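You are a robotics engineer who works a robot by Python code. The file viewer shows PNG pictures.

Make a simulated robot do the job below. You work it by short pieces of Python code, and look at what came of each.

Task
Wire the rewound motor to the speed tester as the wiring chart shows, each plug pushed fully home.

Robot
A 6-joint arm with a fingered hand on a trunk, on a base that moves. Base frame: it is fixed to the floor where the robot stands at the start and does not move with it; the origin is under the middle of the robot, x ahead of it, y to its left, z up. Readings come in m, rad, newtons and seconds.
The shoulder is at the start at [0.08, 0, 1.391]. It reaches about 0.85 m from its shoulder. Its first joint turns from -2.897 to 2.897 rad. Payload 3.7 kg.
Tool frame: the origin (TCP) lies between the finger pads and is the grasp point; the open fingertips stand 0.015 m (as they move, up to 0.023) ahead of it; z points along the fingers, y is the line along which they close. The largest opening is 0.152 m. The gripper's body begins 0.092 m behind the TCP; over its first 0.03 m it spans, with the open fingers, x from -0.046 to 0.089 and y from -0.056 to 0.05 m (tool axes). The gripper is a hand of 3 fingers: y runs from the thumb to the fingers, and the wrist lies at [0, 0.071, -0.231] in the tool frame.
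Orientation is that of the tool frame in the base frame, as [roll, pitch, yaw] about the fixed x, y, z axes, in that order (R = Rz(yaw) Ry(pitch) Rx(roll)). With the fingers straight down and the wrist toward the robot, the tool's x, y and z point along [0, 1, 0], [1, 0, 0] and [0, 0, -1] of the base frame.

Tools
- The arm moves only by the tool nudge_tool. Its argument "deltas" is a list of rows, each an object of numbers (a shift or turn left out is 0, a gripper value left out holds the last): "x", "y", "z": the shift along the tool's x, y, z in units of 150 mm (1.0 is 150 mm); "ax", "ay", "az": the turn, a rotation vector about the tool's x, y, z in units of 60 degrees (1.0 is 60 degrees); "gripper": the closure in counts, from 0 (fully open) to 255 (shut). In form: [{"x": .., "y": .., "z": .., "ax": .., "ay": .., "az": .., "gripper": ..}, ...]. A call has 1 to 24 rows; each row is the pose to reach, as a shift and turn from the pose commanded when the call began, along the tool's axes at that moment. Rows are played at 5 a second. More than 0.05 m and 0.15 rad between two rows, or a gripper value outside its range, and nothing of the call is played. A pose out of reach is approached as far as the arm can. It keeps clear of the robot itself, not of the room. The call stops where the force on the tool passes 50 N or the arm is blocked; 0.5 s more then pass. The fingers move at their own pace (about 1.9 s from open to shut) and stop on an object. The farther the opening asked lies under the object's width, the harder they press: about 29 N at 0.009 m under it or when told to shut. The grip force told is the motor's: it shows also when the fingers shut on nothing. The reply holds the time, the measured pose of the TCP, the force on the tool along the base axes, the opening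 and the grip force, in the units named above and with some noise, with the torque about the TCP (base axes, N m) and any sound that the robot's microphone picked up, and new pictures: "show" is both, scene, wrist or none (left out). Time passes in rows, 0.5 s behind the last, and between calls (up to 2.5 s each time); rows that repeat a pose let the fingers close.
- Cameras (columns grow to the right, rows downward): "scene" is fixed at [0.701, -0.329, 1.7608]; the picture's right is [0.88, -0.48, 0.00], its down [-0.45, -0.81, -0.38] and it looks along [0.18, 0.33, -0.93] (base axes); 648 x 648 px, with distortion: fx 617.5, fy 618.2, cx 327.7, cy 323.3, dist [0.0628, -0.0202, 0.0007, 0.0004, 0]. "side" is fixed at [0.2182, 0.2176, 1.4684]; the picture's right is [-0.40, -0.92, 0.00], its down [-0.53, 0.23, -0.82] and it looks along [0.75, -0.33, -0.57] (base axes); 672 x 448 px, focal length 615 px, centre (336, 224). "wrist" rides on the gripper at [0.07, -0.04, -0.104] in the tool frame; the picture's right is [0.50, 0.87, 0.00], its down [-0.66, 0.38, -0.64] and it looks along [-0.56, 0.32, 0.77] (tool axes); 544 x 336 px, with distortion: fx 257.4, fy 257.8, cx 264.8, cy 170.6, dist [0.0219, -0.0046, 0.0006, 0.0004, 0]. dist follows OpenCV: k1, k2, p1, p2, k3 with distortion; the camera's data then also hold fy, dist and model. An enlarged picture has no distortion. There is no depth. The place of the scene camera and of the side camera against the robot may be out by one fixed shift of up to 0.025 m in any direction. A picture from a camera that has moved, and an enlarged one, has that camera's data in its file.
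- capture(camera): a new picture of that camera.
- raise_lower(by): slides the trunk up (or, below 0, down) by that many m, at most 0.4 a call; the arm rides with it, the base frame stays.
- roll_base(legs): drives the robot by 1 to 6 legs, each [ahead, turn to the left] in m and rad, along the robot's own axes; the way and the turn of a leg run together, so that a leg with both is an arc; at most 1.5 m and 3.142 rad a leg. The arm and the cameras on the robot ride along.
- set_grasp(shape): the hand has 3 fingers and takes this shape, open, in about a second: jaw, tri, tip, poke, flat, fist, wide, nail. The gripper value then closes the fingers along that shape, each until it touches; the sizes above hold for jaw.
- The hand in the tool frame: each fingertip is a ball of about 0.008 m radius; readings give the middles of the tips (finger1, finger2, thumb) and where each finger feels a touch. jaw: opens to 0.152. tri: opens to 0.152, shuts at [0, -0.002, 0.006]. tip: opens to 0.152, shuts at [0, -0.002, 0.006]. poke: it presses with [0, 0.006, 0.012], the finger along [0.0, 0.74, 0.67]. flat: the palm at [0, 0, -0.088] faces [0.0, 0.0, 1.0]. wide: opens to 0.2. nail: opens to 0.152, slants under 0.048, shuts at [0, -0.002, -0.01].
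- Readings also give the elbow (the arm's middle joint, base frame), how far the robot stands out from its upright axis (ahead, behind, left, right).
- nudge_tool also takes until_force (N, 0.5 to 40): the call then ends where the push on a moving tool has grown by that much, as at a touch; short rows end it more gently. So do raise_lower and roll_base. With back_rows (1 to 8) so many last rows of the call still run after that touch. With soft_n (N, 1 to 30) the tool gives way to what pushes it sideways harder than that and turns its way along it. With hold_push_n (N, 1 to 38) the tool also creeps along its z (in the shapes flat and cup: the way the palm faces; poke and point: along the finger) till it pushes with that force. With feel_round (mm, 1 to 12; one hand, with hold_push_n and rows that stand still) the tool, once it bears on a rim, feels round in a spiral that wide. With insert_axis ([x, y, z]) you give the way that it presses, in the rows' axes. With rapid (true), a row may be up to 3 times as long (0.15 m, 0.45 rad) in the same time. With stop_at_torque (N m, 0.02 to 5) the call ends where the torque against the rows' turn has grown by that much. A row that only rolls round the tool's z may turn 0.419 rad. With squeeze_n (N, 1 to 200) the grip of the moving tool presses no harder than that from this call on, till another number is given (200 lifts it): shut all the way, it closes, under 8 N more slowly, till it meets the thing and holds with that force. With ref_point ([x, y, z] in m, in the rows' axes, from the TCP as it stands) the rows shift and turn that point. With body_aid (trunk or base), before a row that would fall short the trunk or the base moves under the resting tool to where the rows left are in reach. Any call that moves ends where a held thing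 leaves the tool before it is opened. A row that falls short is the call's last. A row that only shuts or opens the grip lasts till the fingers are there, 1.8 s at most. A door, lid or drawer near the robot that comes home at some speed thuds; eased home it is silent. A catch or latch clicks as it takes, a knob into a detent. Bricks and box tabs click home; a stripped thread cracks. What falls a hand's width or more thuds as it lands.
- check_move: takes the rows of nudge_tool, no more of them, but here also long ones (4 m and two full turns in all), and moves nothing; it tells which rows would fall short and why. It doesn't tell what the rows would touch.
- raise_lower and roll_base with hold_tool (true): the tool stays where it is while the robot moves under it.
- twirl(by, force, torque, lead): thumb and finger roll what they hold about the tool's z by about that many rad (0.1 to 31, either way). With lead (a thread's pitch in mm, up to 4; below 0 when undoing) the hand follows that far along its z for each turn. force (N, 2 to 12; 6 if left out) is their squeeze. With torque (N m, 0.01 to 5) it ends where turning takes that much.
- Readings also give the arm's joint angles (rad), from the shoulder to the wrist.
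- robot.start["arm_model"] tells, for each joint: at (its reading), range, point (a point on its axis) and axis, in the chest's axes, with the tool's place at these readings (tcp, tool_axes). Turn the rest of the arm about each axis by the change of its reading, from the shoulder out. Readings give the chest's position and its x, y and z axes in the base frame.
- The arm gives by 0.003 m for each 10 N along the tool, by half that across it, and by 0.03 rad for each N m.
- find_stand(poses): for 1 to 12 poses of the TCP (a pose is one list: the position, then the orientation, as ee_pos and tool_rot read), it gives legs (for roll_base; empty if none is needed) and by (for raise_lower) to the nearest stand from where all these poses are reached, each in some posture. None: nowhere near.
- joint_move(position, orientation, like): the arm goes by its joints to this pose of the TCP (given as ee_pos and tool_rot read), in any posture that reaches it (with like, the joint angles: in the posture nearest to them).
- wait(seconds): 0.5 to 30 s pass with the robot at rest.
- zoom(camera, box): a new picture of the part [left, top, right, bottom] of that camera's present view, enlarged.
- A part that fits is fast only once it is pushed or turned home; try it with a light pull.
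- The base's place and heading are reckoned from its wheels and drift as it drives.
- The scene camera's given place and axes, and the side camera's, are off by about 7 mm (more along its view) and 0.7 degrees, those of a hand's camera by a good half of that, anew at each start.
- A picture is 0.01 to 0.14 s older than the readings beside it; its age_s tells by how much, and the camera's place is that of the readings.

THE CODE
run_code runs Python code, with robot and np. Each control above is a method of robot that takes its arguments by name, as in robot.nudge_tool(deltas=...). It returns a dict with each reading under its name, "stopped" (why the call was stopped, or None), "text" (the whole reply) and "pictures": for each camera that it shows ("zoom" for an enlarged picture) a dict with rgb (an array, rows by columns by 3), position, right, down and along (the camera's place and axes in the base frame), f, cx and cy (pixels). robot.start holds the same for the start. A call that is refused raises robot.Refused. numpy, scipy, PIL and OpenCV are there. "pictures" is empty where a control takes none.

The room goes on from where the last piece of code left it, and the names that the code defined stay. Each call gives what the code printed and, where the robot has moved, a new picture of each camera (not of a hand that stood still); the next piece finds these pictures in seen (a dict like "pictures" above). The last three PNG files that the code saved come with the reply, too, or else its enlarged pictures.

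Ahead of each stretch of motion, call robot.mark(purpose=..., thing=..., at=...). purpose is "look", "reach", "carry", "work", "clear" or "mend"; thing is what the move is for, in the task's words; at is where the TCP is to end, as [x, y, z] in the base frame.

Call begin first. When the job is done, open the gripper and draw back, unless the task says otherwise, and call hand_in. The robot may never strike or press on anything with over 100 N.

Request:
begin()

```text
The code runs in /workdir/runs/start0.
time: 0.0
ee_pos: [0.4164, -0.3468, 0.9008]
tool_rot: [3.141, 0.0, 1.571]
wrist_force: [-0.5, -0.1, -0.7]
wrist_torque: [0.0, -0.02, 0.0]
gripper_width: 0.1519
gripper_force: 0.0
shape: jaw
fingertips: [[0.0732, 0.0415, 0.0056], [-0.0726, 0.042, 0.0061], [0.0, -0.084, 0.0061]]
joint angles: [0.705, 0.838, 0.0, 0.649, -0.478, -2.007, -0.792]
elbow: [0.2901, -0.1783, 1.187]
trunk travel left (down, up): [-0.751, 0.089]
robot x, y, heading: [-0.0001, 0.0003, -0.001]
stands out: [0.55, 0.268, 0.304, 0.432]
chest position: [-0.0012, 0.0002, 1.3909]
chest axes: [[1.0, 0.0, 0.0], [0.0, 1.0, 0.0001], [0.0, -0.0001, 1.0]]
at 0 s; pictures: scene, wrist, side
```

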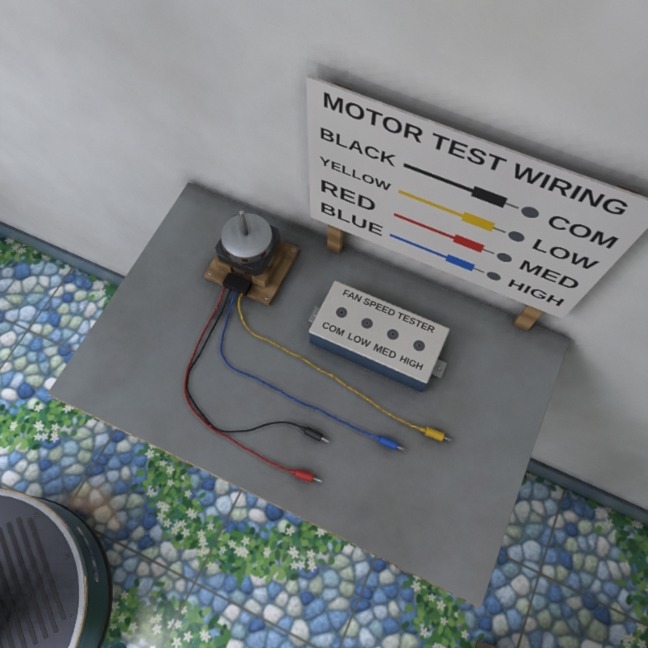

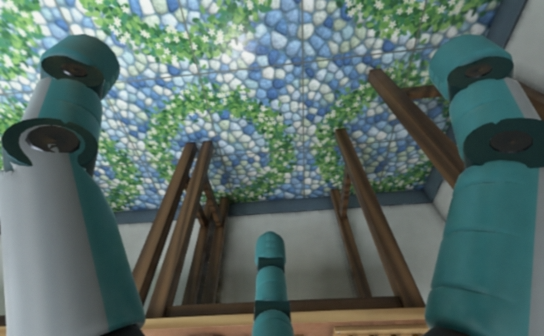

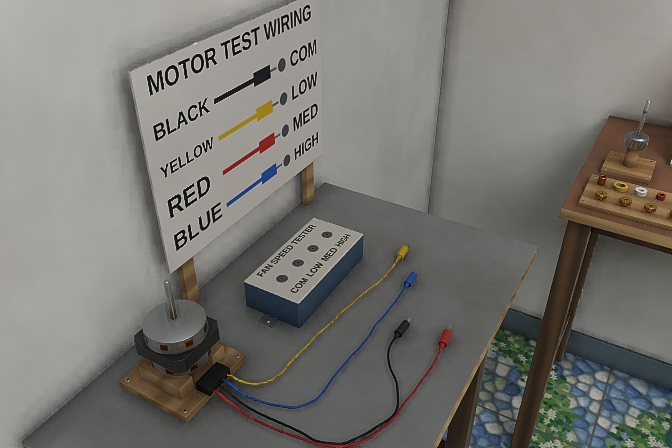

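```python
print(robot.start.keys())
for k,v in robot.start.items():
    if k not in('pictures','text'): print(k,v)
for k,v in robot.start['pictures'].items():
    print(k,{a:b for a,b in v.items() if a!='rgb'})
from PIL import Image
def save(p,n):
    Image.fromarray(p['rgb']).save(n)
z1=robot.zoom(camera='scene',box=[280,390,470,500])['pictures']['zoom']
z2=robot.zoom(camera='scene',box=[300,270,460,400])['pictures']['zoom']
z3=robot.zoom(camera='side',box=[370,230,480,370])['pictures']['zoom']
for z in (z1,z2,z3): print({a:b for a,b in z.items() if a!='rgb'}, z['rgb'].shape)
```

```text
dict_keys(['stopped', 'text', 'time', 'ee_pos', 'tool_rot', 'wrist_force', 'wrist_torque', 'gripper_width', 'gripper_force', 'shape', 'fingertips', 'joint angles', 'elbow', 'trunk travel left (down, up)', 'robot x, y, heading', 'stands out', 'chest position', 'chest axes', 'pictures', 'arm_model'])
stopped None
time 0.0
ee_pos [0.4164, -0.3468, 0.9008]
tool_rot [3.141, 0.0, 1.571]
wrist_force [-0.5, -0.1, -0.7]
wrist_torque [0.0, -0.02, 0.0]
gripper_width 0.1519
gripper_force 0.0
shape jaw
fingertips [[0.0732, 0.0415, 0.0056], [-0.0726, 0.042, 0.0061], [0.0, -0.084, 0.0061]]
joint angles [0.705, 0.838, 0.0, 0.649, -0.478, -2.007, -0.792]
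elbow [0.2901, -0.1783, 1.187]
trunk travel left (down, up) [-0.751, 0.089]
robot x, y, heading [-0.0001, 0.0003, -0.001]
stands out [0.55, 0.268, 0.304, 0.432]
chest position [-0.0012, 0.0002, 1.3909]
chest axes [[1.0, 0.0, 0.0], [0.0, 1.0, 0.0001], [0.0, -0.0001, 1.0]]
arm_model {'at': [0.70494, 0.83723, 0.0, 0.64856, -0.4777, -2.00713, -0.79308], 'range': [[-2.86234, 2.86234], [-1.15192, 2.16421], [0.0, 0.0], [0.03491, 2.56563], [-2.86234, 2.86234], [-2.00713, 0.95993], [-3.00197, 3.00197]], 'point': [[0.08, 0.0002, 0.0983], [0.08, 0.0002, 0.0001], [0.1379, -0.0491, -0.0685], [0.2909, -0.1794, -0.2024], [0.3522, -0.2315, -0.2444], [0.4873, -0.3464, -0.2595], [0.4423, -0.3464, -0.3131]], 'axis': [[0.0, -0.0001, -1.0], [-0.648, -0.7616, 0.0001], [0.0, 0.0, 0.0], [-0.648, -0.7616, 0.0001], [0.7589, -0.6457, -0.0849], [-0.5458, -0.7016, 0.4581], [-0.6428, -0.0002, -0.7661]], 'slides': [False, False, False, False, False, False, False], 'tcp': [0.4166, -0.3465, -0.4901], 'tool_axes': [[-0.0001, 1.0, -0.0002], [1.0, 0.0001, 0.0], [0.0, -0.0002, -1.0]]}
scene {'position': array([ 0.701 , -0.329 ,  1.7608]), 'right': array([ 0.876 , -0.4823,  0.    ]), 'down': array([-0.4465, -0.8111, -0.3777]), 'along': array([ 0.1822,  0.3309, -0.9259]), 'f': 617.5, 'cx': 327.7, 'cy': 323.3, 'fy': 618.2, 'dist': array([ 0.0628, -0.0202,  0.0007,  0.0004,  0.    ]), 'model': 'radial', 'age_s': 0.028}
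wrist {'position': array([ 0.3761, -0.2759,  1.0043]), 'right': array([ 8.661e-01,  4.999e-01, -5.000e-04]), 'down': array([ 0.3827, -0.6625,  0.6439]), 'along': array([ 0.3216, -0.5578, -0.7652]), 'f': 257.4, 'cx': 264.8, 'cy': 170.6, 'fy': 257.8, 'dist': array([ 0.0219, -0.0046,  0.0006,  0.0004,  0.    ]), 'model': 'radial', 'age_s': 0.041}
side {'position': array([0.2182, 0.2176, 1.4684]), 'right': array([-0.3995, -0.9167,  0.    ]), 'down': array([-0.5263,  0.2293, -0.8188]), 'along': array([ 0.7506, -0.3271, -0.5741]), 'f': 615.4, 'cx': 336.0, 'cy': 224.0, 'age_s': 0.017}
{'position': array([ 0.701 , -0.329 ,  1.7608]), 'right': array([ 0.876 , -0.4823,  0.    ]), 'down': array([-0.4465, -0.8111, -0.3777]), 'along': array([ 0.1822,  0.3309, -0.9259]), 'f': 2113.6, 'cx': 162.9, 'cy': -90.0, 'age_s': 0.028} (648, 648, 3)
{'position': array([ 0.701 , -0.329 ,  1.7608]), 'right': array([ 0.876 , -0.4823,  0.    ]), 'down': array([-0.4465, -0.8111, -0.3777]), 'along': array([ 0.1822,  0.3309, -0.9259]), 'f': 2507.2, 'cx': 112.4, 'cy': 276.6, 'age_s': 0.028} (648, 648, 3)
{'position': array([0.2182, 0.2176, 1.4684]), 'right': array([-0.3995, -0.9167,  0.    ]), 'down': array([-0.5263,  0.2293, -0.8188]), 'along': array([ 0.7506, -0.3271, -0.5741]), 'f': 1969.4, 'cx': 51.2, 'cy': -19.2, 'age_s': 0.017} (448, 672, 3)
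at 0 s; pictures: 002_zoom.png, 003_zoom.png, 004_zoom.png
```

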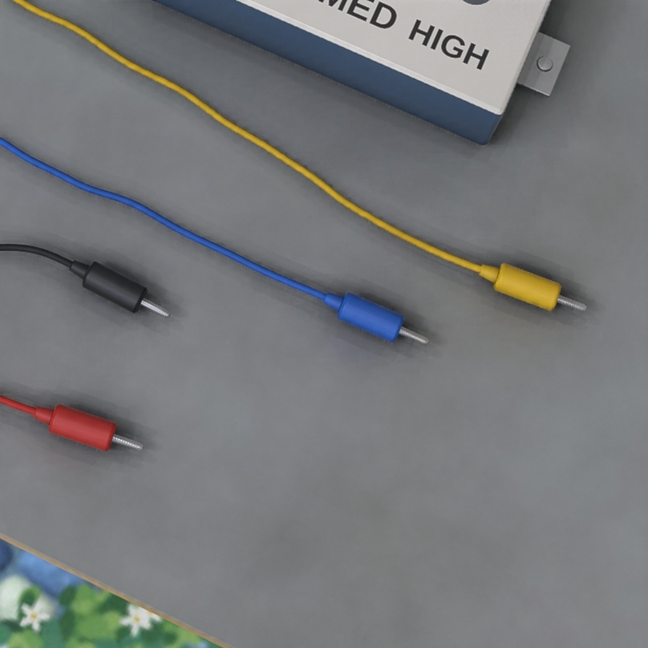

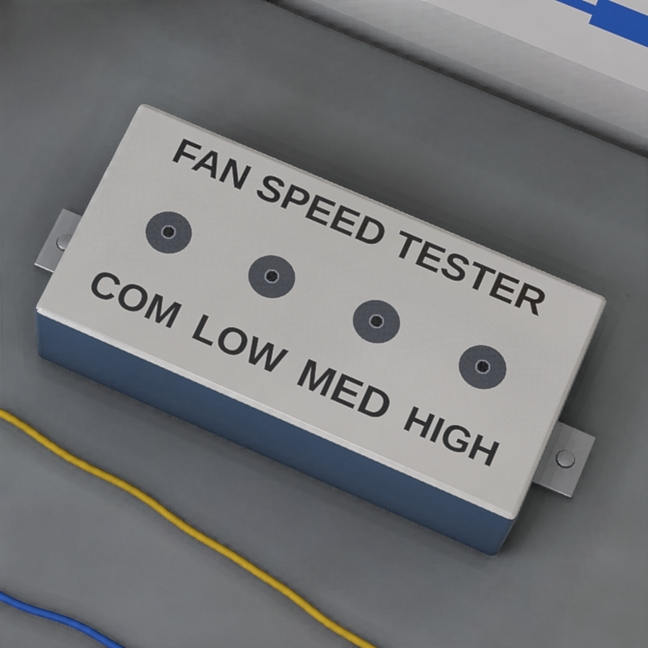

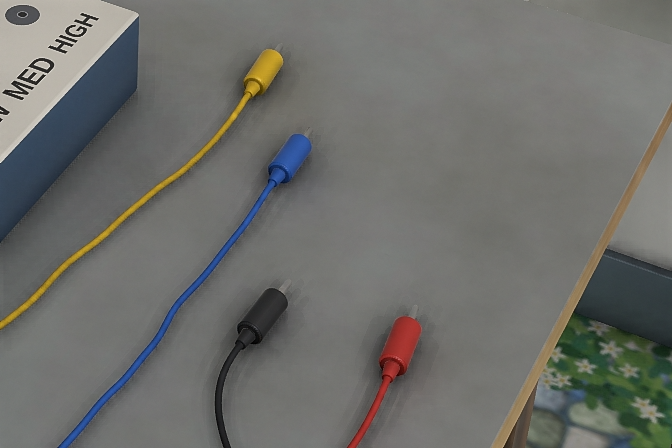

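```python
z4=robot.zoom(camera='side',box=[235,205,385,335])['pictures']['zoom']
z5=robot.zoom(camera='scene',box=[160,190,320,440])['pictures']['zoom']
z6=robot.zoom(camera='side',box=[110,270,430,448])['pictures']['zoom']
for z in (z4,z5,z6): print({a:b for a,b in z.items() if a!='rgb'}, z['rgb'].shape)
```

```text
{'position': array([0.2182, 0.2176, 1.4684]), 'right': array([-0.3995, -0.9167,  0.    ]), 'down': array([-0.5263,  0.2293, -0.8188]), 'along': array([ 0.7506, -0.3271, -0.5741]), 'f': 2120.9, 'cx': 425.6, 'cy': 65.5, 'age_s': 0.017} (448, 672, 3)
{'position': array([ 0.701 , -0.329 ,  1.7608]), 'right': array([ 0.876 , -0.4823,  0.    ]), 'down': array([-0.4465, -0.8111, -0.3777]), 'along': array([ 0.1822,  0.3309, -0.9259]), 'f': 1606.0, 'cx': 551.1, 'cy': 345.4, 'age_s': 0.028} (648, 648, 3)
{'position': array([0.2182, 0.2176, 1.4684]), 'right': array([-0.3995, -0.9167,  0.    ]), 'down': array([-0.5263,  0.2293, -0.8188]), 'along': array([ 0.7506, -0.3271, -0.5741]), 'f': 1292.4, 'cx': 474.6, 'cy': -22.4, 'age_s': 0.017} (448, 672, 3)
at 0 s; pictures: 005_zoom.png, 006_zoom.png, 007_zoom.png
```

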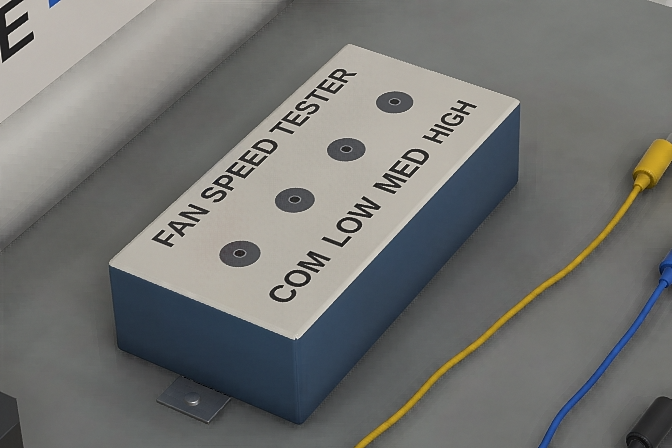

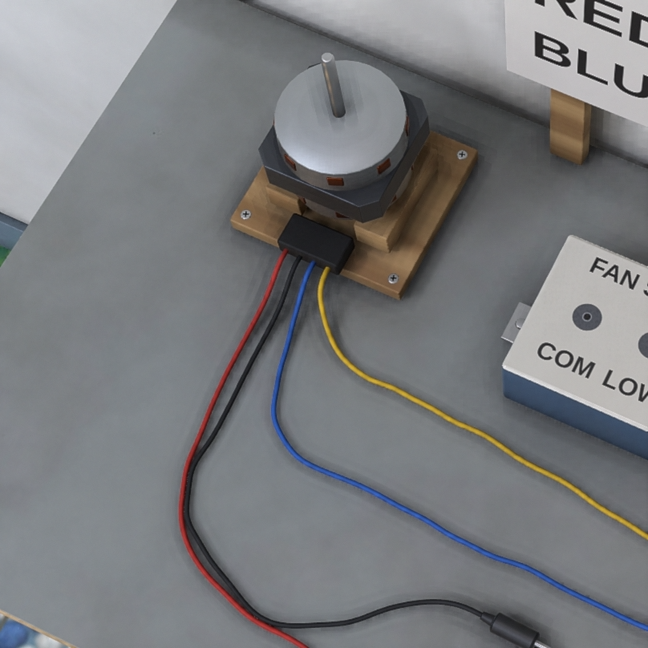

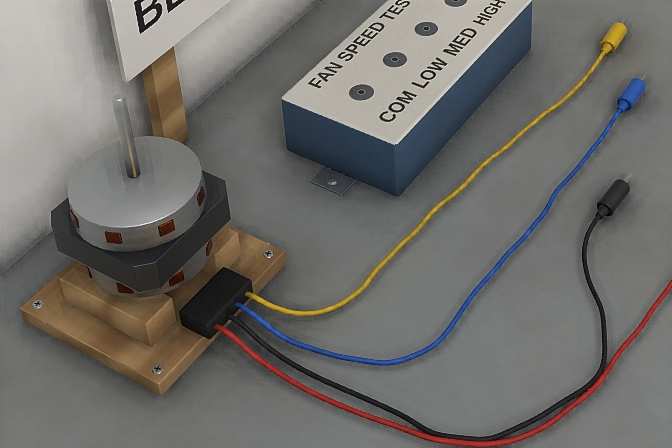

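```python
import cv2
from scipy.spatial.transform import Rotation as Rot
np.set_printoptions(precision=4,suppress=True,linewidth=150)
def ray(p,uv):
    u,v=uv
    fy=p.get('fy',p['f'])
    if 'dist' in p and p['dist'] is not None:
        K=np.array([[p['f'],0,p['cx']],[0,fy,p['cy']],[0,0,1]])
        x,y=cv2.undistortPoints(np.array([[[u,v]]],float),K,np.array(p['dist']))[0,0]
    else:
        x,y=(u-p['cx'])/p['f'],(v-p['cy'])/fy
    d=x*np.array(p['right'])+y*np.array(p['down'])+np.array(p['along'])
    return np.array(p['position']),d/np.linalg.norm(d)
def proj(p,X):
    d=np.array(X)-p['position']
    c=np.array([d@p['right'],d@p['down'],d@p['along']])
    fy=p.get('fy',p['f'])
    K=np.array([[p['f'],0,p['cx']],[0,fy,p['cy']],[0,0,1]])
    dist=np.array(p['dist']) if 'dist' in p else np.zeros(5)
    return cv2.projectPoints(c.reshape(1,3),np.zeros(3),np.zeros(3),K,dist)[0][0,0]
def tri(*rs):
    A=np.zeros((3,3));b=np.zeros(3)
    for o,d in rs:
        M=np.eye(3)-np.outer(d,d);A+=M;b+=M@o
    X=np.linalg.solve(A,b)
    return X,[np.linalg.norm(np.cross(X-o,d)) for o,d in rs]
def onz(p,uv,z):
    o,d=ray(p,uv);return o+d*(z-o[2])/d[2]
pairs={'COM':(z2,(168.5,232),z4,(240,253.5)),'LOW':(z2,(271.5,276),z4,(294.5,200)),'MED':(z2,(376.5,321),z4,(346,149)),'HIGH':(z2,(483,366.5),z4,(394.5,102)),
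'cTL':(z2,(142,103),z4,(108,264)),'cTR':(z2,(606,297),z4,(348,44)),'cBR':(z2,(514,519),z4,(521,101)),'cBL':(z2,(36,309),z4,(298,339)),
'botBL':(z2,(39,357),z4,(300,425)),'botBR':(z2,(496,556),z4,(518,181)),'screwL':(z2,(62,243),z4,(193,399)),
'yel':(z1,(528,287),z3,(264,71)),'blu':(z1,(371,317),z3,(290,158)),'blk':(z1,(114,287),z3,(263,315)),'red':(z1,(82,428),z3,(400,346)),
'yeltip':(z1,(586,307),z3,(281,45)),'blutip':(z1,(428,341),z3,(310,130)),'blktip':(z1,(168,314),z3,(289,281)),'redtip':(z1,(142,446),z3,(416,305)),
'yelrear':(z1,(481,270),z3,(248,95)),'blurear':(z1,(325,297),z3,(273,183)),'blkrear':(z1,(72,265),z3,(240,345)),'redrear':(z1,(36,412),z3,(388,378)),
'shaft':(z5,(328,58),z6,(120,98)),'scr1':(z5,(245,214),z6,(157,370)),'scr2':(z5,(393,279),z6,(268,254)),
'yel0':(z5,(327,268),z6,(247,294)),'red0':(z5,(283,251),z6,(217,327))}
P={}
for k,(a,ua,b,ub) in pairs.items():
    P[k],e=tri(ray(a,ua),ray(b,ub));print(k,P[k],np.round(e,4))
S0=robot.start['pictures']
for k,(ua,ub) in {'chartTL':((307,77),(129,70)),'chartBL':((311,217),(169,273)),'chartBR':((566,317),(323,156)),'tblFR':((571,339),(324,183)),'tblNR':((482,605),(538,249))}.items():
    print(k,tri(ray(S0['scene'],ua),ray(S0['side'],ub)))
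```

```text
COM [0.9091 0.0022 0.8602] [0.004 0.004]
LOW [ 0.9351 -0.0333  0.8601] [0.0039 0.0039]
MED [ 0.9611 -0.0691  0.8603] [0.004 0.004]
HIGH [ 0.9872 -0.1048  0.86  ] [0.0039 0.0039]
cTL [0.9278 0.0573 0.8582] [0.004 0.004]
cTR [ 1.0446 -0.1032  0.8586] [0.0037 0.0037]
cBR [ 0.9652 -0.1621  0.859 ] [0.0034 0.0034]
cBL [ 0.8482 -0.0016  0.8594] [0.0034 0.0034]
botBL [ 0.8482 -0.0016  0.8087] [0.0043 0.0043]
botBR [ 0.9656 -0.1623  0.809 ] [0.0036 0.0036]
screwL [0.8795 0.037  0.8114] [0.0041 0.0041]
yel [ 0.9452 -0.2284  0.8149] [0.0034 0.0034]
blu [ 0.8763 -0.2059  0.8145] [0.0034 0.0034]
blk [ 0.7816 -0.1386  0.8154] [0.0033 0.0033]
red [ 0.7398 -0.1868  0.8149] [0.0033 0.0033]
yeltip [ 0.9632 -0.2488  0.8141] [0.0032 0.0032]
blutip [ 0.8933 -0.2274  0.8132] [0.0033 0.0033]
blktip [ 0.7971 -0.161   0.815 ] [0.0033 0.0033]
redtip [ 0.7588 -0.2067  0.816 ] [0.0029 0.0029]
yelrear [ 0.9312 -0.2114  0.8138] [0.0036 0.0036]
blurear [ 0.8626 -0.1884  0.8146] [0.0032 0.0032]
blkrear [ 0.7698 -0.1204  0.8143] [0.0034 0.0034]
redrear [ 0.7251 -0.1711  0.815 ] [0.003 0.003]
shaft [0.8321 0.1737 0.9727] [0.0039 0.0039]
scr1 [0.7578 0.1893 0.8197] [0.0041 0.0041]
scr2 [0.822  0.1009 0.8196] [0.0044 0.0044]
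yel0 [0.7872 0.1243 0.8275] [0.004 0.004]
red0 [0.7676 0.1485 0.8287] [0.0042 0.0042]
chartTL (array([0.942 , 0.1594, 1.2009]), [np.float64(0.005848851827953678), np.float64(0.005848851827953744)])
chartBL (array([0.9399, 0.1604, 0.8988]), [np.float64(0.005596717199188325), np.float64(0.005596717199188127)])
chartBR (array([ 1.1951, -0.1817,  0.8893]), [np.float64(0.0012516784426032312), np.float64(0.0012516784426034107)])
tblFR (array([ 1.2298, -0.2003,  0.8027]), [np.float64(0.004367779903008745), np.float64(0.004367779903008766)])
tblNR (array([ 0.874 , -0.4613,  0.8022]), [np.float64(0.00032926944230530315), np.float64(0.0003292694423052426)])
at 0 s; pictures: none, as the robot has not moved
```

```python
u=P['HIGH']-P['COM'];u[2]=0;u/=np.linalg.norm(u);up=np.array([0,0,1.]);n=np.cross(up,u)
print('u',u,'n',n,np.degrees(np.arctan2(n[1],n[0])))
def un(p): return np.array([p@u,p@n,p[2]])
for k in P: print(k,un(P[k]))
for nm,uv in {'NL':(49,395),'NR':(482,605),'FL':(189,182),'FR':(571,339)}.items():
    X=onz(S0['scene'],uv,0.807);print(nm,X,un(X))
for uv in [(191,143),(207,142),(340,129),(375,71),(225,198),(335,190)]:
    X=onz(S0['wrist'],uv,0);print('leg',uv,X,un(X))
for z in (0.75,0.8,0.85):
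    X=onz(S0['side'],(560,212),z);print('wood corner',X,un(X))
za=robot.zoom(camera='scene',box=[295,410,345,460])['pictures']['zoom']
zb=robot.zoom(camera='side',box=[380,305,470,365])['pictures']['zoom']
zc=robot.zoom(camera='scene',box=[0,400,248,648])['pictures']['zoom']
print(za['f'],zb['f'])
```

```text
u [ 0.5896 -0.8077  0.    ] n [ 0.8077  0.5896 -0.    ] 36.1268679788895
COM [0.5342 0.7356 0.8602]
LOW [0.5782 0.7357 0.8601]
MED [0.6225 0.7356 0.8603]
HIGH [0.6667 0.7356 0.86  ]
cTL [0.5007 0.7831 0.8582]
cTR [0.6992 0.7829 0.8586]
cBR [0.7   0.684 0.859]
cBL [0.5014 0.6842 0.8594]
botBL [0.5013 0.6842 0.8087]
botBR [0.7003 0.6842 0.809 ]
screwL [0.4887 0.7322 0.8114]
yel [0.7418 0.6288 0.8149]
blu [0.683  0.5864 0.8145]
blk [0.5728 0.5496 0.8154]
red [0.587  0.4874 0.8149]
yeltip [0.7688 0.6314 0.8141]
blutip [0.7103 0.5875 0.8132]
blktip [0.6    0.5489 0.815 ]
redtip [0.6144 0.491  0.816 ]
yelrear [0.7197 0.6275 0.8138]
blurear [0.6607 0.5857 0.8146]
blkrear [0.5511 0.5508 0.8143]
redrear [0.5657 0.4848 0.815 ]
shaft [0.3503 0.7745 0.9727]
scr1 [0.2939 0.7237 0.8197]
scr2 [0.4032 0.7234 0.8196]
yel0 [0.3637 0.7091 0.8275]
red0 [0.3327 0.7076 0.8287]
NL [0.4455 0.117  0.807 ] [0.1682 0.4288 0.807 ]
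NR [ 0.8729 -0.4608  0.807 ] [0.8868 0.4334 0.807 ]
FL [0.8009 0.3784 0.807 ] [0.1666 0.87   0.807 ]
FR [ 1.224  -0.2042  0.807 ] [0.8866 0.8682 0.807 ]
leg (191, 143) [ 0.4155 -1.0347  0.    ] [ 1.0807 -0.2744  0.    ]
leg (207, 142) [ 0.478  -0.9921  0.    ] [ 1.0831 -0.1988  0.    ]
leg (340, 129) [ 0.9682 -0.6289  0.    ] [1.0788 0.4113 0.    ]
leg (375, 71) [ 0.9145 -0.366   0.    ] [0.8348 0.5229 0.    ]
leg (225, 198) [ 0.7053 -1.2926  0.    ] [ 1.4599 -0.1924  0.    ]
leg (335, 190) [ 1.1969 -0.9363  0.    ] [1.4619 0.4148 0.    ]
wood corner [ 1.0104 -0.6387  0.75  ] [1.1115 0.4396 0.75  ]
wood corner [ 0.9552 -0.5791  0.8   ] [1.0309 0.4302 0.8   ]
wood corner [ 0.9001 -0.5195  0.85  ] [0.9503 0.4208 0.85  ]
8009.4 4595.2
at 0 s; pictures: 008_zoom.png, 009_zoom.png, 010_zoom.png
```

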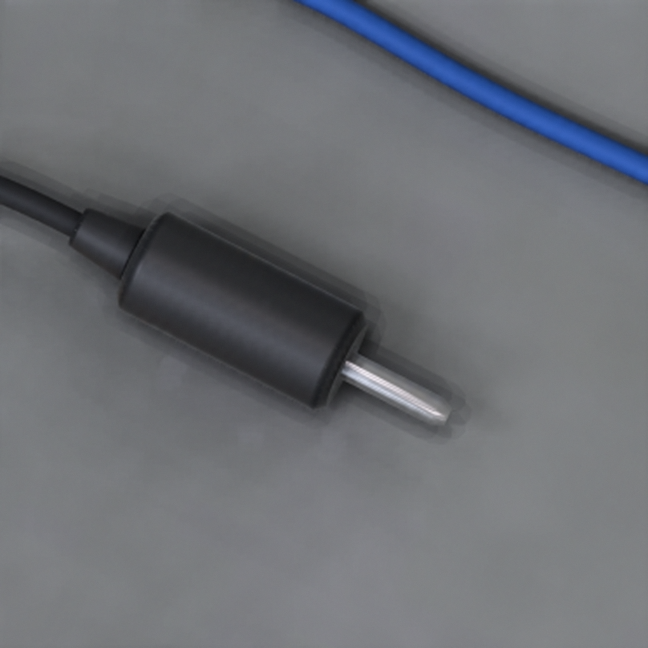

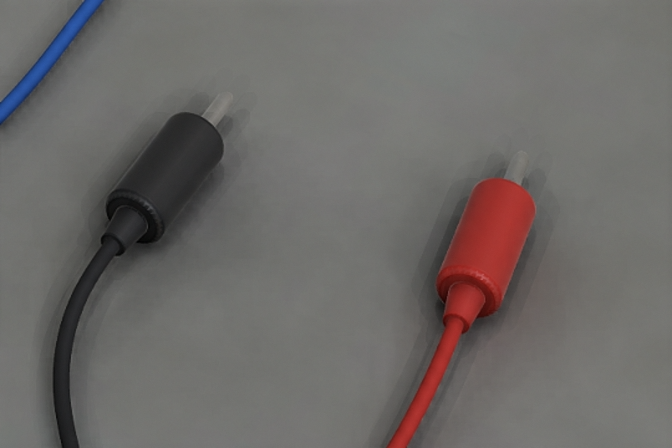

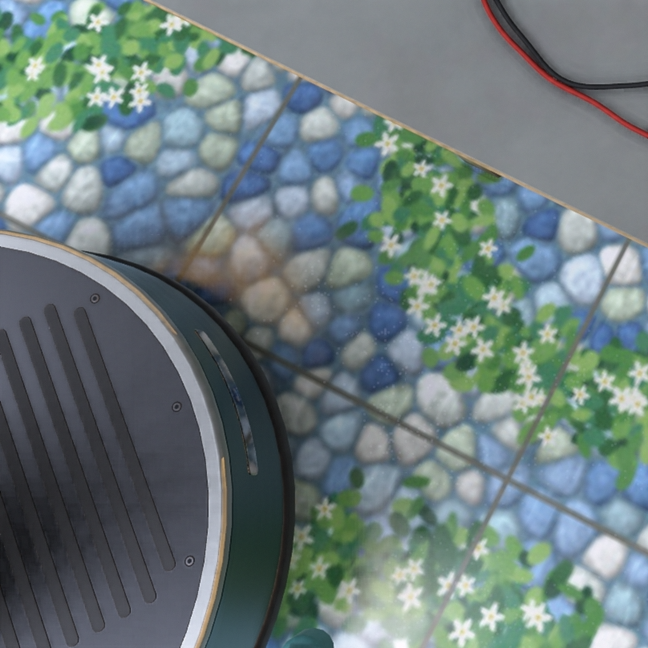

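```python
from scipy.optimize import least_squares
AM=robot.start['arm_model']
q0=np.array(AM['at']);RNG=np.array(AM['range']);PT=np.array(AM['point']);AX=np.array(AM['axis'])
T0=np.array(AM['tcp']);R0=np.array(AM['tool_axes']).T
JI=[0,1,3,4,5,6]
def rv(a,t): 
    return Rot.from_rotvec(np.array(a)/np.linalg.norm(a)*t).as_matrix()
def fk(q,pts=False):
    R=np.eye(3);t=np.zeros(3);L=[]
    for j in JI:
        L.append(R@PT[j]+t)
        Rj=rv(AX[j],q[j]-q0[j]);tj=PT[j]-Rj@PT[j]
        t=R@tj+t;R=R@Rj
    if pts: return R@T0+t,R@R0,L
    return R@T0+t,R@R0
def ik1(p,R,qi):
    def f(x):
        q=np.zeros(7);q[JI]=x
        pp,RR=fk(q);return np.r_[pp-p,0.2*Rot.from_matrix(RR@R.T).as_rotvec()]
    x0=np.clip(np.array(qi)[JI],RNG[JI,0]+1e-4,RNG[JI,1]-1e-4)
    s=least_squares(f,x0,bounds=(RNG[JI,0],RNG[JI,1]),max_nfev=60)
    q=np.zeros(7);q[JI]=s.x
    return q,np.linalg.norm(s.fun)
def ikall(p,R,N=12,seed=0):
    rs=np.random.RandomState(seed);out=[]
    for i in range(N):
        qi=RNG[:,0]+rs.rand(7)*(RNG[:,1]-RNG[:,0]); qi[0]=-np.arctan2(p[1],p[0])
        q,e=ik1(p,R,qi)
        if e<1e-3 and not any(np.abs(q-o).max()<0.05 for o in out): out.append(q)
    return out
def Rz(a): return rv([0,0,1],a)
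def to_chest(p,R,st):
    Rc=Rz(st[2]);c=np.array([st[0],st[1],st[3]])
    return Rc.T@(p-c),Rc.T@R
TD={'f1':np.array([np.cos(np.pi/6),0.5,0]),'f2':np.array([-np.cos(np.pi/6),0.5,0]),'th':np.array([0,-1.,0])}
def Rfrom(z,t,top):
    tt=TD[top];A=np.c_[tt,np.cross([0,0,1],tt),[0,0,1]]
    B=np.c_[t,np.cross(z,t),z]
    return B@A.T
def Rgrasp(a,th,top): return Rfrom(np.sin(th)*a-np.cos(th)*up,np.cos(th)*a+np.sin(th)*up,top)
def Rins(h,al,top): return Rfrom(-np.cos(al)*up-np.sin(al)*h,-np.sin(al)*up+np.cos(al)*h,top)
import time
d=np.radians
for top in ('f1','th'):
  for (su,sn,hz) in [(0.55,0.12,1.3)]:
    s=su*u+sn*n; st=(s[0],s[1],d(20),hz)
    print(top,st)
    for k in ('blk','yel','red','blu'):
        print(k,ikall(*to_chest(P[k],Rgrasp(u,d(50),top),st),N=6))
    for k in ('COM','HIGH'):
      for psi in (0,30):
        h=Rz(-d(psi))@u
        print(k,psi,ikall(*to_chest(P[k]+0.02*up,Rins(h,d(35),top),st),N=6))
```

```text
f1 (np.float64(0.42119197293060706), np.float64(-0.373493402804953), np.float64(0.3490658503988659), 1.3)
blk [array([-0.7654,  0.0934,  0.    ,  1.7139, -0.6447, -1.4363,  2.7979])]
yel [array([-0.2389,  0.2164,  0.    ,  1.548 , -0.4032, -1.1378,  2.3574])]
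red [array([-0.8264, -0.0842,  0.    ,  1.9141, -0.6633, -1.4903,  2.8313])]
blu [array([-0.4118,  0.0983,  0.    ,  1.7041, -0.494 , -1.2454,  2.5036])]
COM 0 [array([-0.0287,  0.6293,  0.    ,  1.0899,  1.0302, -1.2726,  2.4884])]
COM 30 []
HIGH 0 [array([ 0.2103,  0.8758,  0.    ,  0.5995,  1.121 , -1.369 ,  2.1505])]
HIGH 30 [array([ 0.1843,  0.4898,  0.    ,  1.3402,  0.8558, -1.0896,  2.7775])]
th (np.float64(0.42119197293060706), np.float64(-0.373493402804953), np.float64(0.3490658503988659), 1.3)
blk []
yel [array([-0.4022,  0.4992,  0.    ,  0.7824, -1.5361, -1.6865, -1.2796])]
red []
blu [array([-0.5597,  0.367 ,  0.    ,  1.0072, -1.515 , -1.8435, -1.3665])]
COM 0 [array([-0.2139,  0.8332,  0.    ,  0.9206, -0.0884, -1.7472, -1.6543])]
COM 30 [array([-0.2287,  0.6856,  0.    ,  1.2149, -0.0833, -1.9389, -1.1285])]
HIGH 0 [array([ 0.0225,  0.9736,  0.    ,  0.6252, -0.0832, -1.5726, -1.8761])]
HIGH 30 [array([ 0.0255,  0.774 ,  0.    ,  1.0398, -0.0881, -1.8316, -1.3762])]
at 0 s; pictures: none, as the robot has not moved
```

```python
def segd(a,b,c,e):
    ts=np.linspace(0,1,25)[:,None]
    A=a+(b-a)*ts;B=c+(e-c)*ts
    return np.linalg.norm(A[:,None]-B[None],axis=2).min()
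cs=S0['scene']['position'];cd=S0['side']['position']
qg=np.array([-0.5,0.1,0,1.7,-0.5,-1.3,2.6]);qi_=np.array([0.1,0.7,0,1.0,1.0,-1.3,2.4])
t0=time.time()
for su,sn,hd,hz in [(0.45,0.12,36,1.25),(0.55,0.12,36,1.25),(0.55,0.12,36,1.35),(0.62,0.12,36,1.3),(0.62,0.12,0,1.3),(0.68,0.12,20,1.3),(0.55,0.12,10,1.2)]:
    s=su*u+sn*n; st=(s[0],s[1],d(hd),hz);print('stand',su,sn,hd,hz)
    L=[(k,P[k],Rgrasp(u,d(50),'f1'),qg) for k in('blk','red','yel')]+[(k,P[k]+0.025*up,Rins(Rz(-d(10))@u,d(30),'f1'),qi_) for k in('COM','HIGH')]
    for k,p,R,qq in L:
        q,e=ik1(*to_chest(p,R,st),qq)
        pts=[Rz(st[2])@x+np.array([st[0],st[1],st[3]]) for x in fk(q,True)[2]]
        sh,el,wr=pts[1],pts[2],pts[4]
        vis=[min(segd(c,p,sh,el),segd(c,p,el,wr)) for c in (cs,cd)]
        print('  ',k,np.round(q,2),round(e,4),'elbow',un(el).round(2),'vis',np.round(vis,3))
print(time.time()-t0)
```

```text
stand 0.45 0.12 36 1.25
   blk [-0.11  0.01  0.    2.01 -0.46 -1.43  2.38] 0.0 elbow [0.45 0.24 0.91] vis [0.175 0.012]
   red [-0.08 -0.17  0.    2.19 -0.44 -1.42  2.35] 0.0 elbow [0.45 0.18 0.91] vis [0.175 0.02 ]
   yel [ 0.36  0.3   0.    1.62 -0.17 -1.2   1.99] 0.0 elbow [0.5  0.33 0.93] vis [0.143 0.034]
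   COM [ 0.45  0.68  0.    1.25  0.92 -1.41  2.63] 0.0 elbow [0.56 0.42 1.01] vis [0.097 0.22 ]
   HIGH [ 0.66  1.01  0.    0.57  1.03 -1.39  2.22] 0.0 elbow [0.64 0.44 1.1 ] vis [0.103 0.23 ]
stand 0.55 0.12 36 1.25
   blk [-0.43  0.09  0.    1.92 -0.61 -1.56  2.64] 0.0 elbow [0.52 0.26 0.91] vis [0.169 0.012]
   red [-0.48 -0.09  0.    2.11 -0.64 -1.61  2.66] 0.0 elbow [0.55 0.2  0.91] vis [0.17 0.02]
   yel [ 0.1   0.23  0.    1.71 -0.34 -1.29  2.23] 0.0 elbow [0.56 0.31 0.93] vis [0.143 0.038]
   COM [ 0.25  0.57  0.    1.46  0.81 -1.34  2.82] 0.0 elbow [0.6  0.41 0.98] vis [0.102 0.227]
   HIGH [ 0.5   0.73  0.    1.15  0.95 -1.43  2.55] 0.0 elbow [0.67 0.42 1.02] vis [0.119 0.228]
stand 0.55 0.12 36 1.35
   blk [-0.43  0.05  0.    1.57 -0.65 -1.26  2.86] 0.0 elbow [0.53 0.25 1.01] vis [0.171 0.012]
   red [-0.48 -0.13  0.    1.77 -0.66 -1.3   2.9 ] 0.0 elbow [0.55 0.19 1.01] vis [0.171 0.02 ]
   yel [ 0.1   0.22  0.    1.36 -0.41 -0.94  2.38] 0.0 elbow [0.56 0.31 1.02] vis [0.143 0.041]
   COM [ 0.25  0.52  0.    1.16  0.9  -1.11  2.54] 0.0 elbow [0.6  0.39 1.07] vis [0.099 0.231]
   HIGH [ 0.5   0.74  0.    0.75  1.04 -1.21  2.22] 0.0 elbow [0.67 0.42 1.12] vis [0.113 0.237]
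stand 0.62 0.12 36 1.3
   blk [-0.61  0.16  0.    1.63 -0.68 -1.5   2.91] 0.0 elbow [0.57 0.27 0.97] vis [0.159 0.012]
   red [-0.69 -0.01  0.    1.84 -0.7  -1.58  2.94] 0.0 elbow [0.6  0.22 0.96] vis [0.157 0.02 ]
   yel [-0.09  0.21  0.    1.56 -0.48 -1.19  2.48] 0.0 elbow [0.61 0.31 0.97] vis [0.143 0.04 ]
   COM [ 0.1   0.5   0.    1.4   0.75 -1.15  2.82] 0.0 elbow [0.64 0.39 1.02] vis [0.103 0.231]
   HIGH [ 0.38  0.6   0.    1.21  0.91 -1.29  2.57] 0.0 elbow [0.7  0.41 1.04] vis [0.125 0.236]
stand 0.62 0.12 0 1.3
   blk [-1.32  0.28  0.    1.46 -0.71 -1.51  3.  ] 0.0 elbow [0.59 0.28 0.98] vis [0.154 0.012]
   red [-1.4   0.11  0.    1.7  -0.71 -1.61  3.  ] 0.0027 elbow [0.62 0.24 0.96] vis [0.15  0.021]
   yel [-0.83  0.28  0.    1.46 -0.54 -1.22  2.6 ] 0.0 elbow [0.64 0.31 0.98] vis [0.141 0.041]
   COM [-0.63  0.54  0.    1.33  0.69 -1.06  2.89] 0.0 elbow [0.67 0.39 1.02] vis [0.103 0.231]
   HIGH [-0.35  0.6   0.    1.21  0.87 -1.21  2.64] 0.0 elbow [0.73 0.4  1.04] vis [0.128 0.237]
stand 0.68 0.12 20 1.3
   blk [-1.04  0.31  0.    1.44 -0.68 -1.55  3.  ] 0.012 elbow [0.61 0.3  0.99] vis [0.14  0.022]
   red [-1.12  0.15  0.    1.67 -0.69 -1.67  3.  ] 0.0167 elbow [0.64 0.26 0.97] vis [0.136 0.029]
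   yel [-0.58  0.27  0.    1.47 -0.58 -1.28  2.68] 0.0 elbow [0.67 0.32 0.98] vis [0.139 0.041]
   COM [-0.36  0.5   0.    1.39  0.62 -1.04  2.97] 0.0 elbow [0.69 0.39 1.02] vis [0.103 0.231]
   HIGH [-0.07  0.53  0.    1.34  0.82 -1.2   2.73] 0.0 elbow [0.74 0.4  1.02] vis [0.13  0.237]
stand 0.55 0.12 10 1.2
   blk [-0.97  0.2   0.    1.96 -0.66 -1.74  2.6 ] 0.0 elbow [0.53 0.28 0.87] vis [0.165 0.012]
   red [-1.03  0.04  0.    2.18 -0.69 -1.81  2.61] 0.0 elbow [0.56 0.23 0.86] vis [0.165 0.02 ]
   yel [-0.45  0.3   0.    1.82 -0.39 -1.48  2.25] 0.0 elbow [0.59 0.33 0.88] vis [0.143 0.035]
   COM [-0.28  0.64  0.    1.54  0.74 -1.4   2.97] 0.0 elbow [0.63 0.42 0.95] vis [0.103 0.226]
   HIGH [-0.02  0.75  0.    1.31  0.91 -1.49  2.73] 0.0 elbow [0.69 0.43 0.97] vis [0.124 0.225]
1.9902980327606201
at 0 s; pictures: none, as the robot has not moved
```

```python
su,sn,hd,hz=0.5,0.125,d(30),1.30
s=su*u+sn*n; ST=(s[0],s[1],hd,hz)
ablk=P['blktip']-P['blkrear'];ablk[2]=0;ablk/=np.linalg.norm(ablk)
hov=P['blk']+0.10*up-0.06*ablk
pc,Rc=to_chest(hov,Rgrasp(ablk,d(50),'f1'),ST)
qh,e=ik1(pc,Rc,qg);print(qh,e)
qn=np.array(robot.start['joint angles'])
for t in np.linspace(0,1,9):
    p,R=fk(qn+(qh-qn)*t);p=p+[0,0,1.391];print(un(p))
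p_start=pc+np.array([-0.001,0,1.391]);rpy=Rot.from_matrix(Rc).as_euler('xyz');print(p_start,rpy)
def drive(legs,x=0,y=0,h=0):
    path=[]
    for L,T in legs:
        for i in range(40):
            h+=T/80;x+=L/40*np.cos(h);y+=L/40*np.sin(h);h+=T/80;path.append((x,y,h))
    return np.array(path)
def lg(x): return [[0.12,x[0]],[x[1],0],[0.14,hd-x[0]]]
sol=least_squares(lambda x:drive(lg(x))[-1,:2]-s[:2],[-1,0.3]);legs=lg(sol.x);print(legs,sol.fun)
for x,y,h in drive(legs)[::10]:
    print(un(np.array([x,y,0]))[:2],round(np.degrees(h)),un(np.array([x,y,0])+Rz(h)@p_start))
```

```text
[-0.5857  0.177   0.      2.0009 -0.6638 -1.7508  2.5985] 1.3355075596603164e-11
[0.5261 0.1322 0.9014]
[0.5552 0.1852 0.9067]
[0.562  0.2384 0.9298]
[0.5431 0.2856 0.9618]
[0.5003 0.3213 0.9928]
[0.44   0.3433 1.0144]
[0.3704 0.3539 1.0224]
[0.2977 0.3587 1.0177]
[0.2246 0.3634 1.0064]
[0.4249 0.0328 1.0064] [ 2.6042 -0.7254 -0.772 ]
[[0.12, np.float64(-0.9711537162848477)], [np.float64(0.30049554680156393), 0], [0.14, np.float64(1.4947524918831465)]] [-0. -0.]
[0.0018 0.0024] -1 [0.2346 0.3594 1.0064]
[0.0228 0.0238] -15 [0.3345 0.3143 1.0064]
[0.0482 0.0394] -29 [0.4207 0.2466 1.0064]
[0.0768 0.0485] -43 [0.4881 0.16   1.0064]
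[0.1111 0.0504] -56 [0.5369 0.0701 1.0064]
[0.1862 0.0481] -56 [0.612  0.0678 1.0064]
[0.2613 0.0458] -56 [0.687  0.0654 1.0064]
[0.3364 0.0435] -56 [0.7621 0.0631 1.0064]
[0.4075 0.0413] -54 [0.8322 0.0769 1.0064]
[0.4416 0.048 ] -32 [0.824  0.2362 1.0064]
[0.471  0.0667] -11 [0.7583 0.3815 1.0064]
[0.4915 0.0948] 11 [0.6441 0.4928 1.0064]
at 0 s; pictures: none, as the robot has not moved
```

```python
robot.mark(purpose='reach',thing='black plug',at=[float(x) for x in hov])
r=robot.joint_move(position=[float(x) for x in p_start],orientation=[float(x) for x in rpy],like=[float(x) for x in qh])
print(r['text'])
if r['stopped'] is None and np.linalg.norm(np.array(r['ee_pos'])-p_start)<0.01:
    r=robot.roll_base(legs=[[float(a),float(b)] for a,b in legs])
    print(r['text'])
```

```text
time: 4.2
ee_pos: [0.4258, 0.0327, 1.0064]
tool_rot: [2.611, -0.726, -0.778]
wrist_force: [-0.1, 0.3, -0.5]
wrist_torque: [0.02, -0.01, 0.0]
gripper_width: 0.1519
gripper_force: 0.0
shape: jaw
fingertips: [[0.0732, 0.0415, 0.0056], [-0.0726, 0.042, 0.0061], [0.0, -0.084, 0.0061]]
joint angles: [-0.588, 0.173, 0.0, 2.007, -0.665, -1.751, 2.601]
elbow: [0.1618, 0.0518, 1.0612]
trunk travel left (down, up): [-0.751, 0.089]
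robot x, y, heading: [-0.0001, 0.0003, -0.001]
stands out: [0.518, 0.268, 0.304, 0.304]
chest position: [-0.0013, 0.0005, 1.3909]
chest axes: [[1.0, 0.0, 0.0001], [0.0, 1.0, -0.0001], [-0.0001, 0.0001, 1.0]]
time: 12.5
ee_pos: [0.7379, -0.0894, 1.0066]
tool_rot: [2.606, -0.725, -0.24]
wrist_force: [-0.4, -0.2, -0.4]
wrist_torque: [0.01, 0.0, 0.06]
gripper_width: 0.1519
gripper_force: 0.0
shape: jaw
fingertips: [[0.0732, 0.0415, 0.0056], [-0.0726, 0.042, 0.0061], [0.0, -0.084, 0.0061]]
joint angles: [-0.588, 0.175, 0.0, 2.005, -0.665, -1.752, 2.599]
elbow: [0.5004, -0.2088, 1.0606]
trunk travel left (down, up): [-0.751, 0.089]
robot x, y, heading: [0.3899, -0.3337, 0.532]
stands out: [0.518, 0.268, 0.304, 0.304]
chest position: [0.3878, -0.3331, 1.3907]
chest axes: [[0.8619, 0.5071, 0.0003], [-0.5071, 0.8619, 0.0001], [-0.0002, -0.0003, 1.0]]
at 12 s; pictures: scene, wrist, side
```

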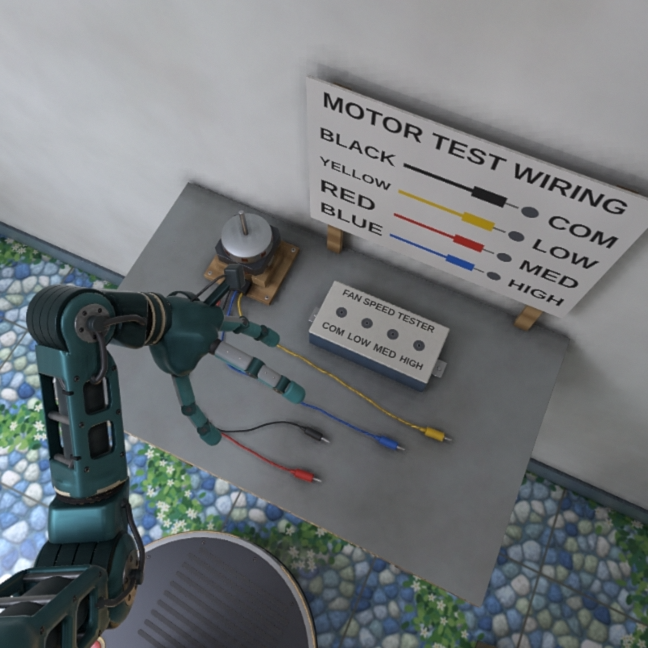

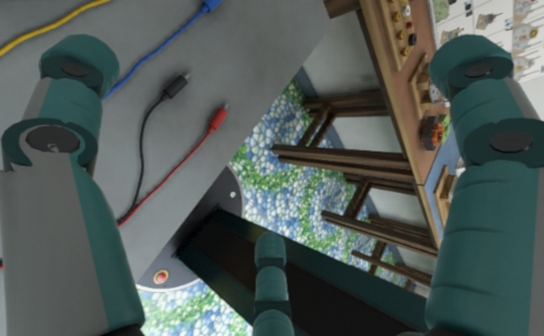

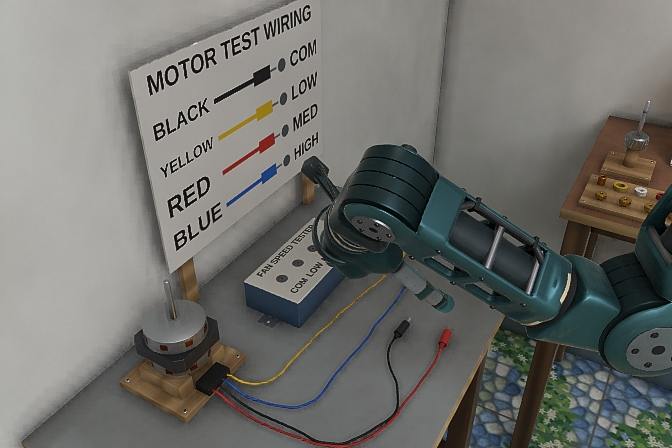

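```python
r1=r
h1=robot.zoom(camera='scene',box=[150,255,340,455])['pictures']['zoom']
h2=robot.zoom(camera='side',box=[290,140,480,330])['pictures']['zoom']
h3=robot.zoom(camera='wrist',box=[120,50,260,150])['pictures']['zoom']
def pose(r): return np.array(r['ee_pos']),Rot.from_euler('xyz',r['tool_rot']).as_matrix()
def tips(r):
    p,R=pose(r);return [p+R@np.array(t) for t in r['fingertips']]
for t in tips(r): print(t,proj(h1,t),proj(h2,t),proj(seen['wrist'],t))
for k in('blk','red','blktip','redtip'):print(k,proj(h3,P[k]))
print({a:b for a,b in seen['scene'].items() if a!='rgb'})
W1=seen['wrist']
```

```text
[ 0.7714 -0.1373  1.0674] [505.1969 430.6804] [419.0297 114.0771] [438.6288  69.6852]
[ 0.6654 -0.112   0.9706] [248.9844 569.8739] [466.0781 390.7313] [265.8998 243.9492]
[ 0.7853 -0.0298  0.9706] [424.1511 264.3286] [220.7207 294.2448] [94.432  71.8258]
blk [245.7845 159.3007]
red [381.181  263.0772]
blktip [297.054  110.4374]
redtip [418.4014 208.0454]
{'position': array([ 0.701 , -0.3292,  1.7608]), 'right': array([ 0.876 , -0.4823,  0.    ]), 'down': array([-0.4465, -0.8111, -0.3777]), 'along': array([ 0.1822,  0.3309, -0.9259]), 'f': 617.5, 'cx': 327.7, 'cy': 323.3, 'fy': 618.2, 'dist': array([ 0.0628, -0.0202,  0.0007,  0.0004,  0.    ]), 'model': 'radial', 'age_s': 0.043}
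at 12 s; pictures: 014_zoom.png, 015_zoom.png, 016_zoom.png
```

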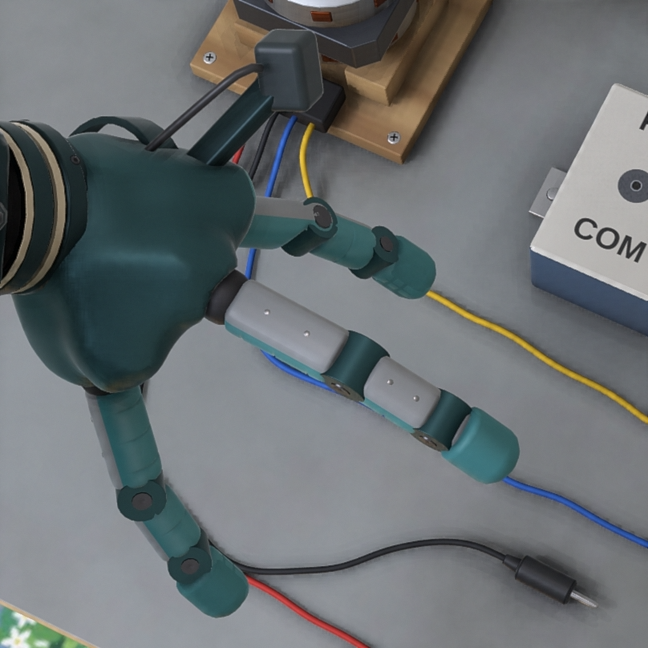

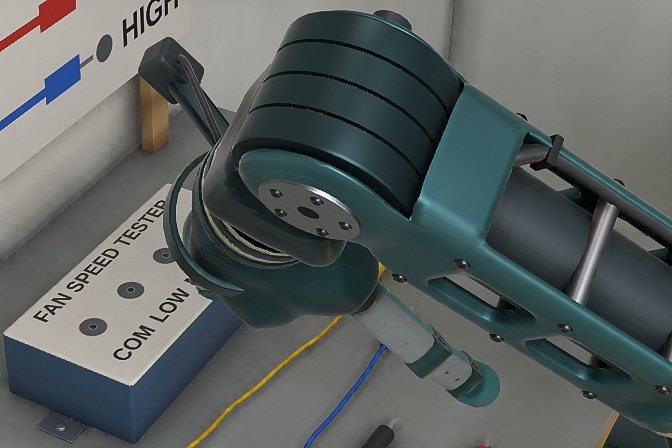

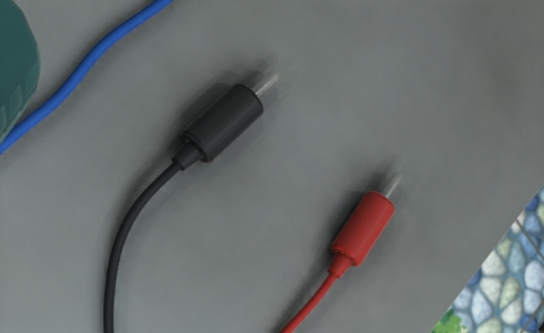

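```python
from PIL import ImageDraw
def mosaic(ims,name,cols=2):
    w=max(i.shape[1] for i in ims);h=max(i.shape[0] for i in ims)
    rows=(len(ims)+cols-1)//cols
    M=np.zeros((rows*h,cols*w,3),np.uint8)
    for k,i in enumerate(ims): M[(k//cols)*h:(k//cols)*h+i.shape[0],(k%cols)*w:(k%cols)*w+i.shape[1]]=i
    Image.fromarray(M).save(name)
def Z(cam,box): return robot.zoom(camera=cam,box=[int(round(b)) for b in box])['pictures']['zoom']
f1s=Z('scene',[250,350,320,420]);f2s=Z('scene',[165,385,235,455]);ths=Z('scene',[220,295,290,365])
f2d=Z('side',[385,260,475,320])
w_all=Z('wrist',[0,0,544,336]);w_f2=Z('wrist',[200,220,360,320])
mosaic([f1s['rgb'],f2s['rgb'],ths['rgb'],f2d['rgb']],'m1.png')
mosaic([w_all['rgb'],w_f2['rgb']],'m2.png')
T=tips(r1)
print(proj(f1s,T[0]),proj(f2s,T[1]),proj(ths,T[2]),proj(f2d,T[1]),proj(w_f2,T[1]),[proj(w_all,t) for t in T])
print(f1s['f'],f2d['f'],w_f2['f'])
```

```text
[473.2857 349.6436] [526.5561 426.2219] [519.9639 383.951 ] [411.7726 341.2059] [224.8656  80.4979] [array([437.7621,  69.2556]), array([266.9897, 242.0994]), array([97.1068, 71.2368])]
5726.3 4595.2 866.2
at 12 s; pictures: m1.png, m2.png
```

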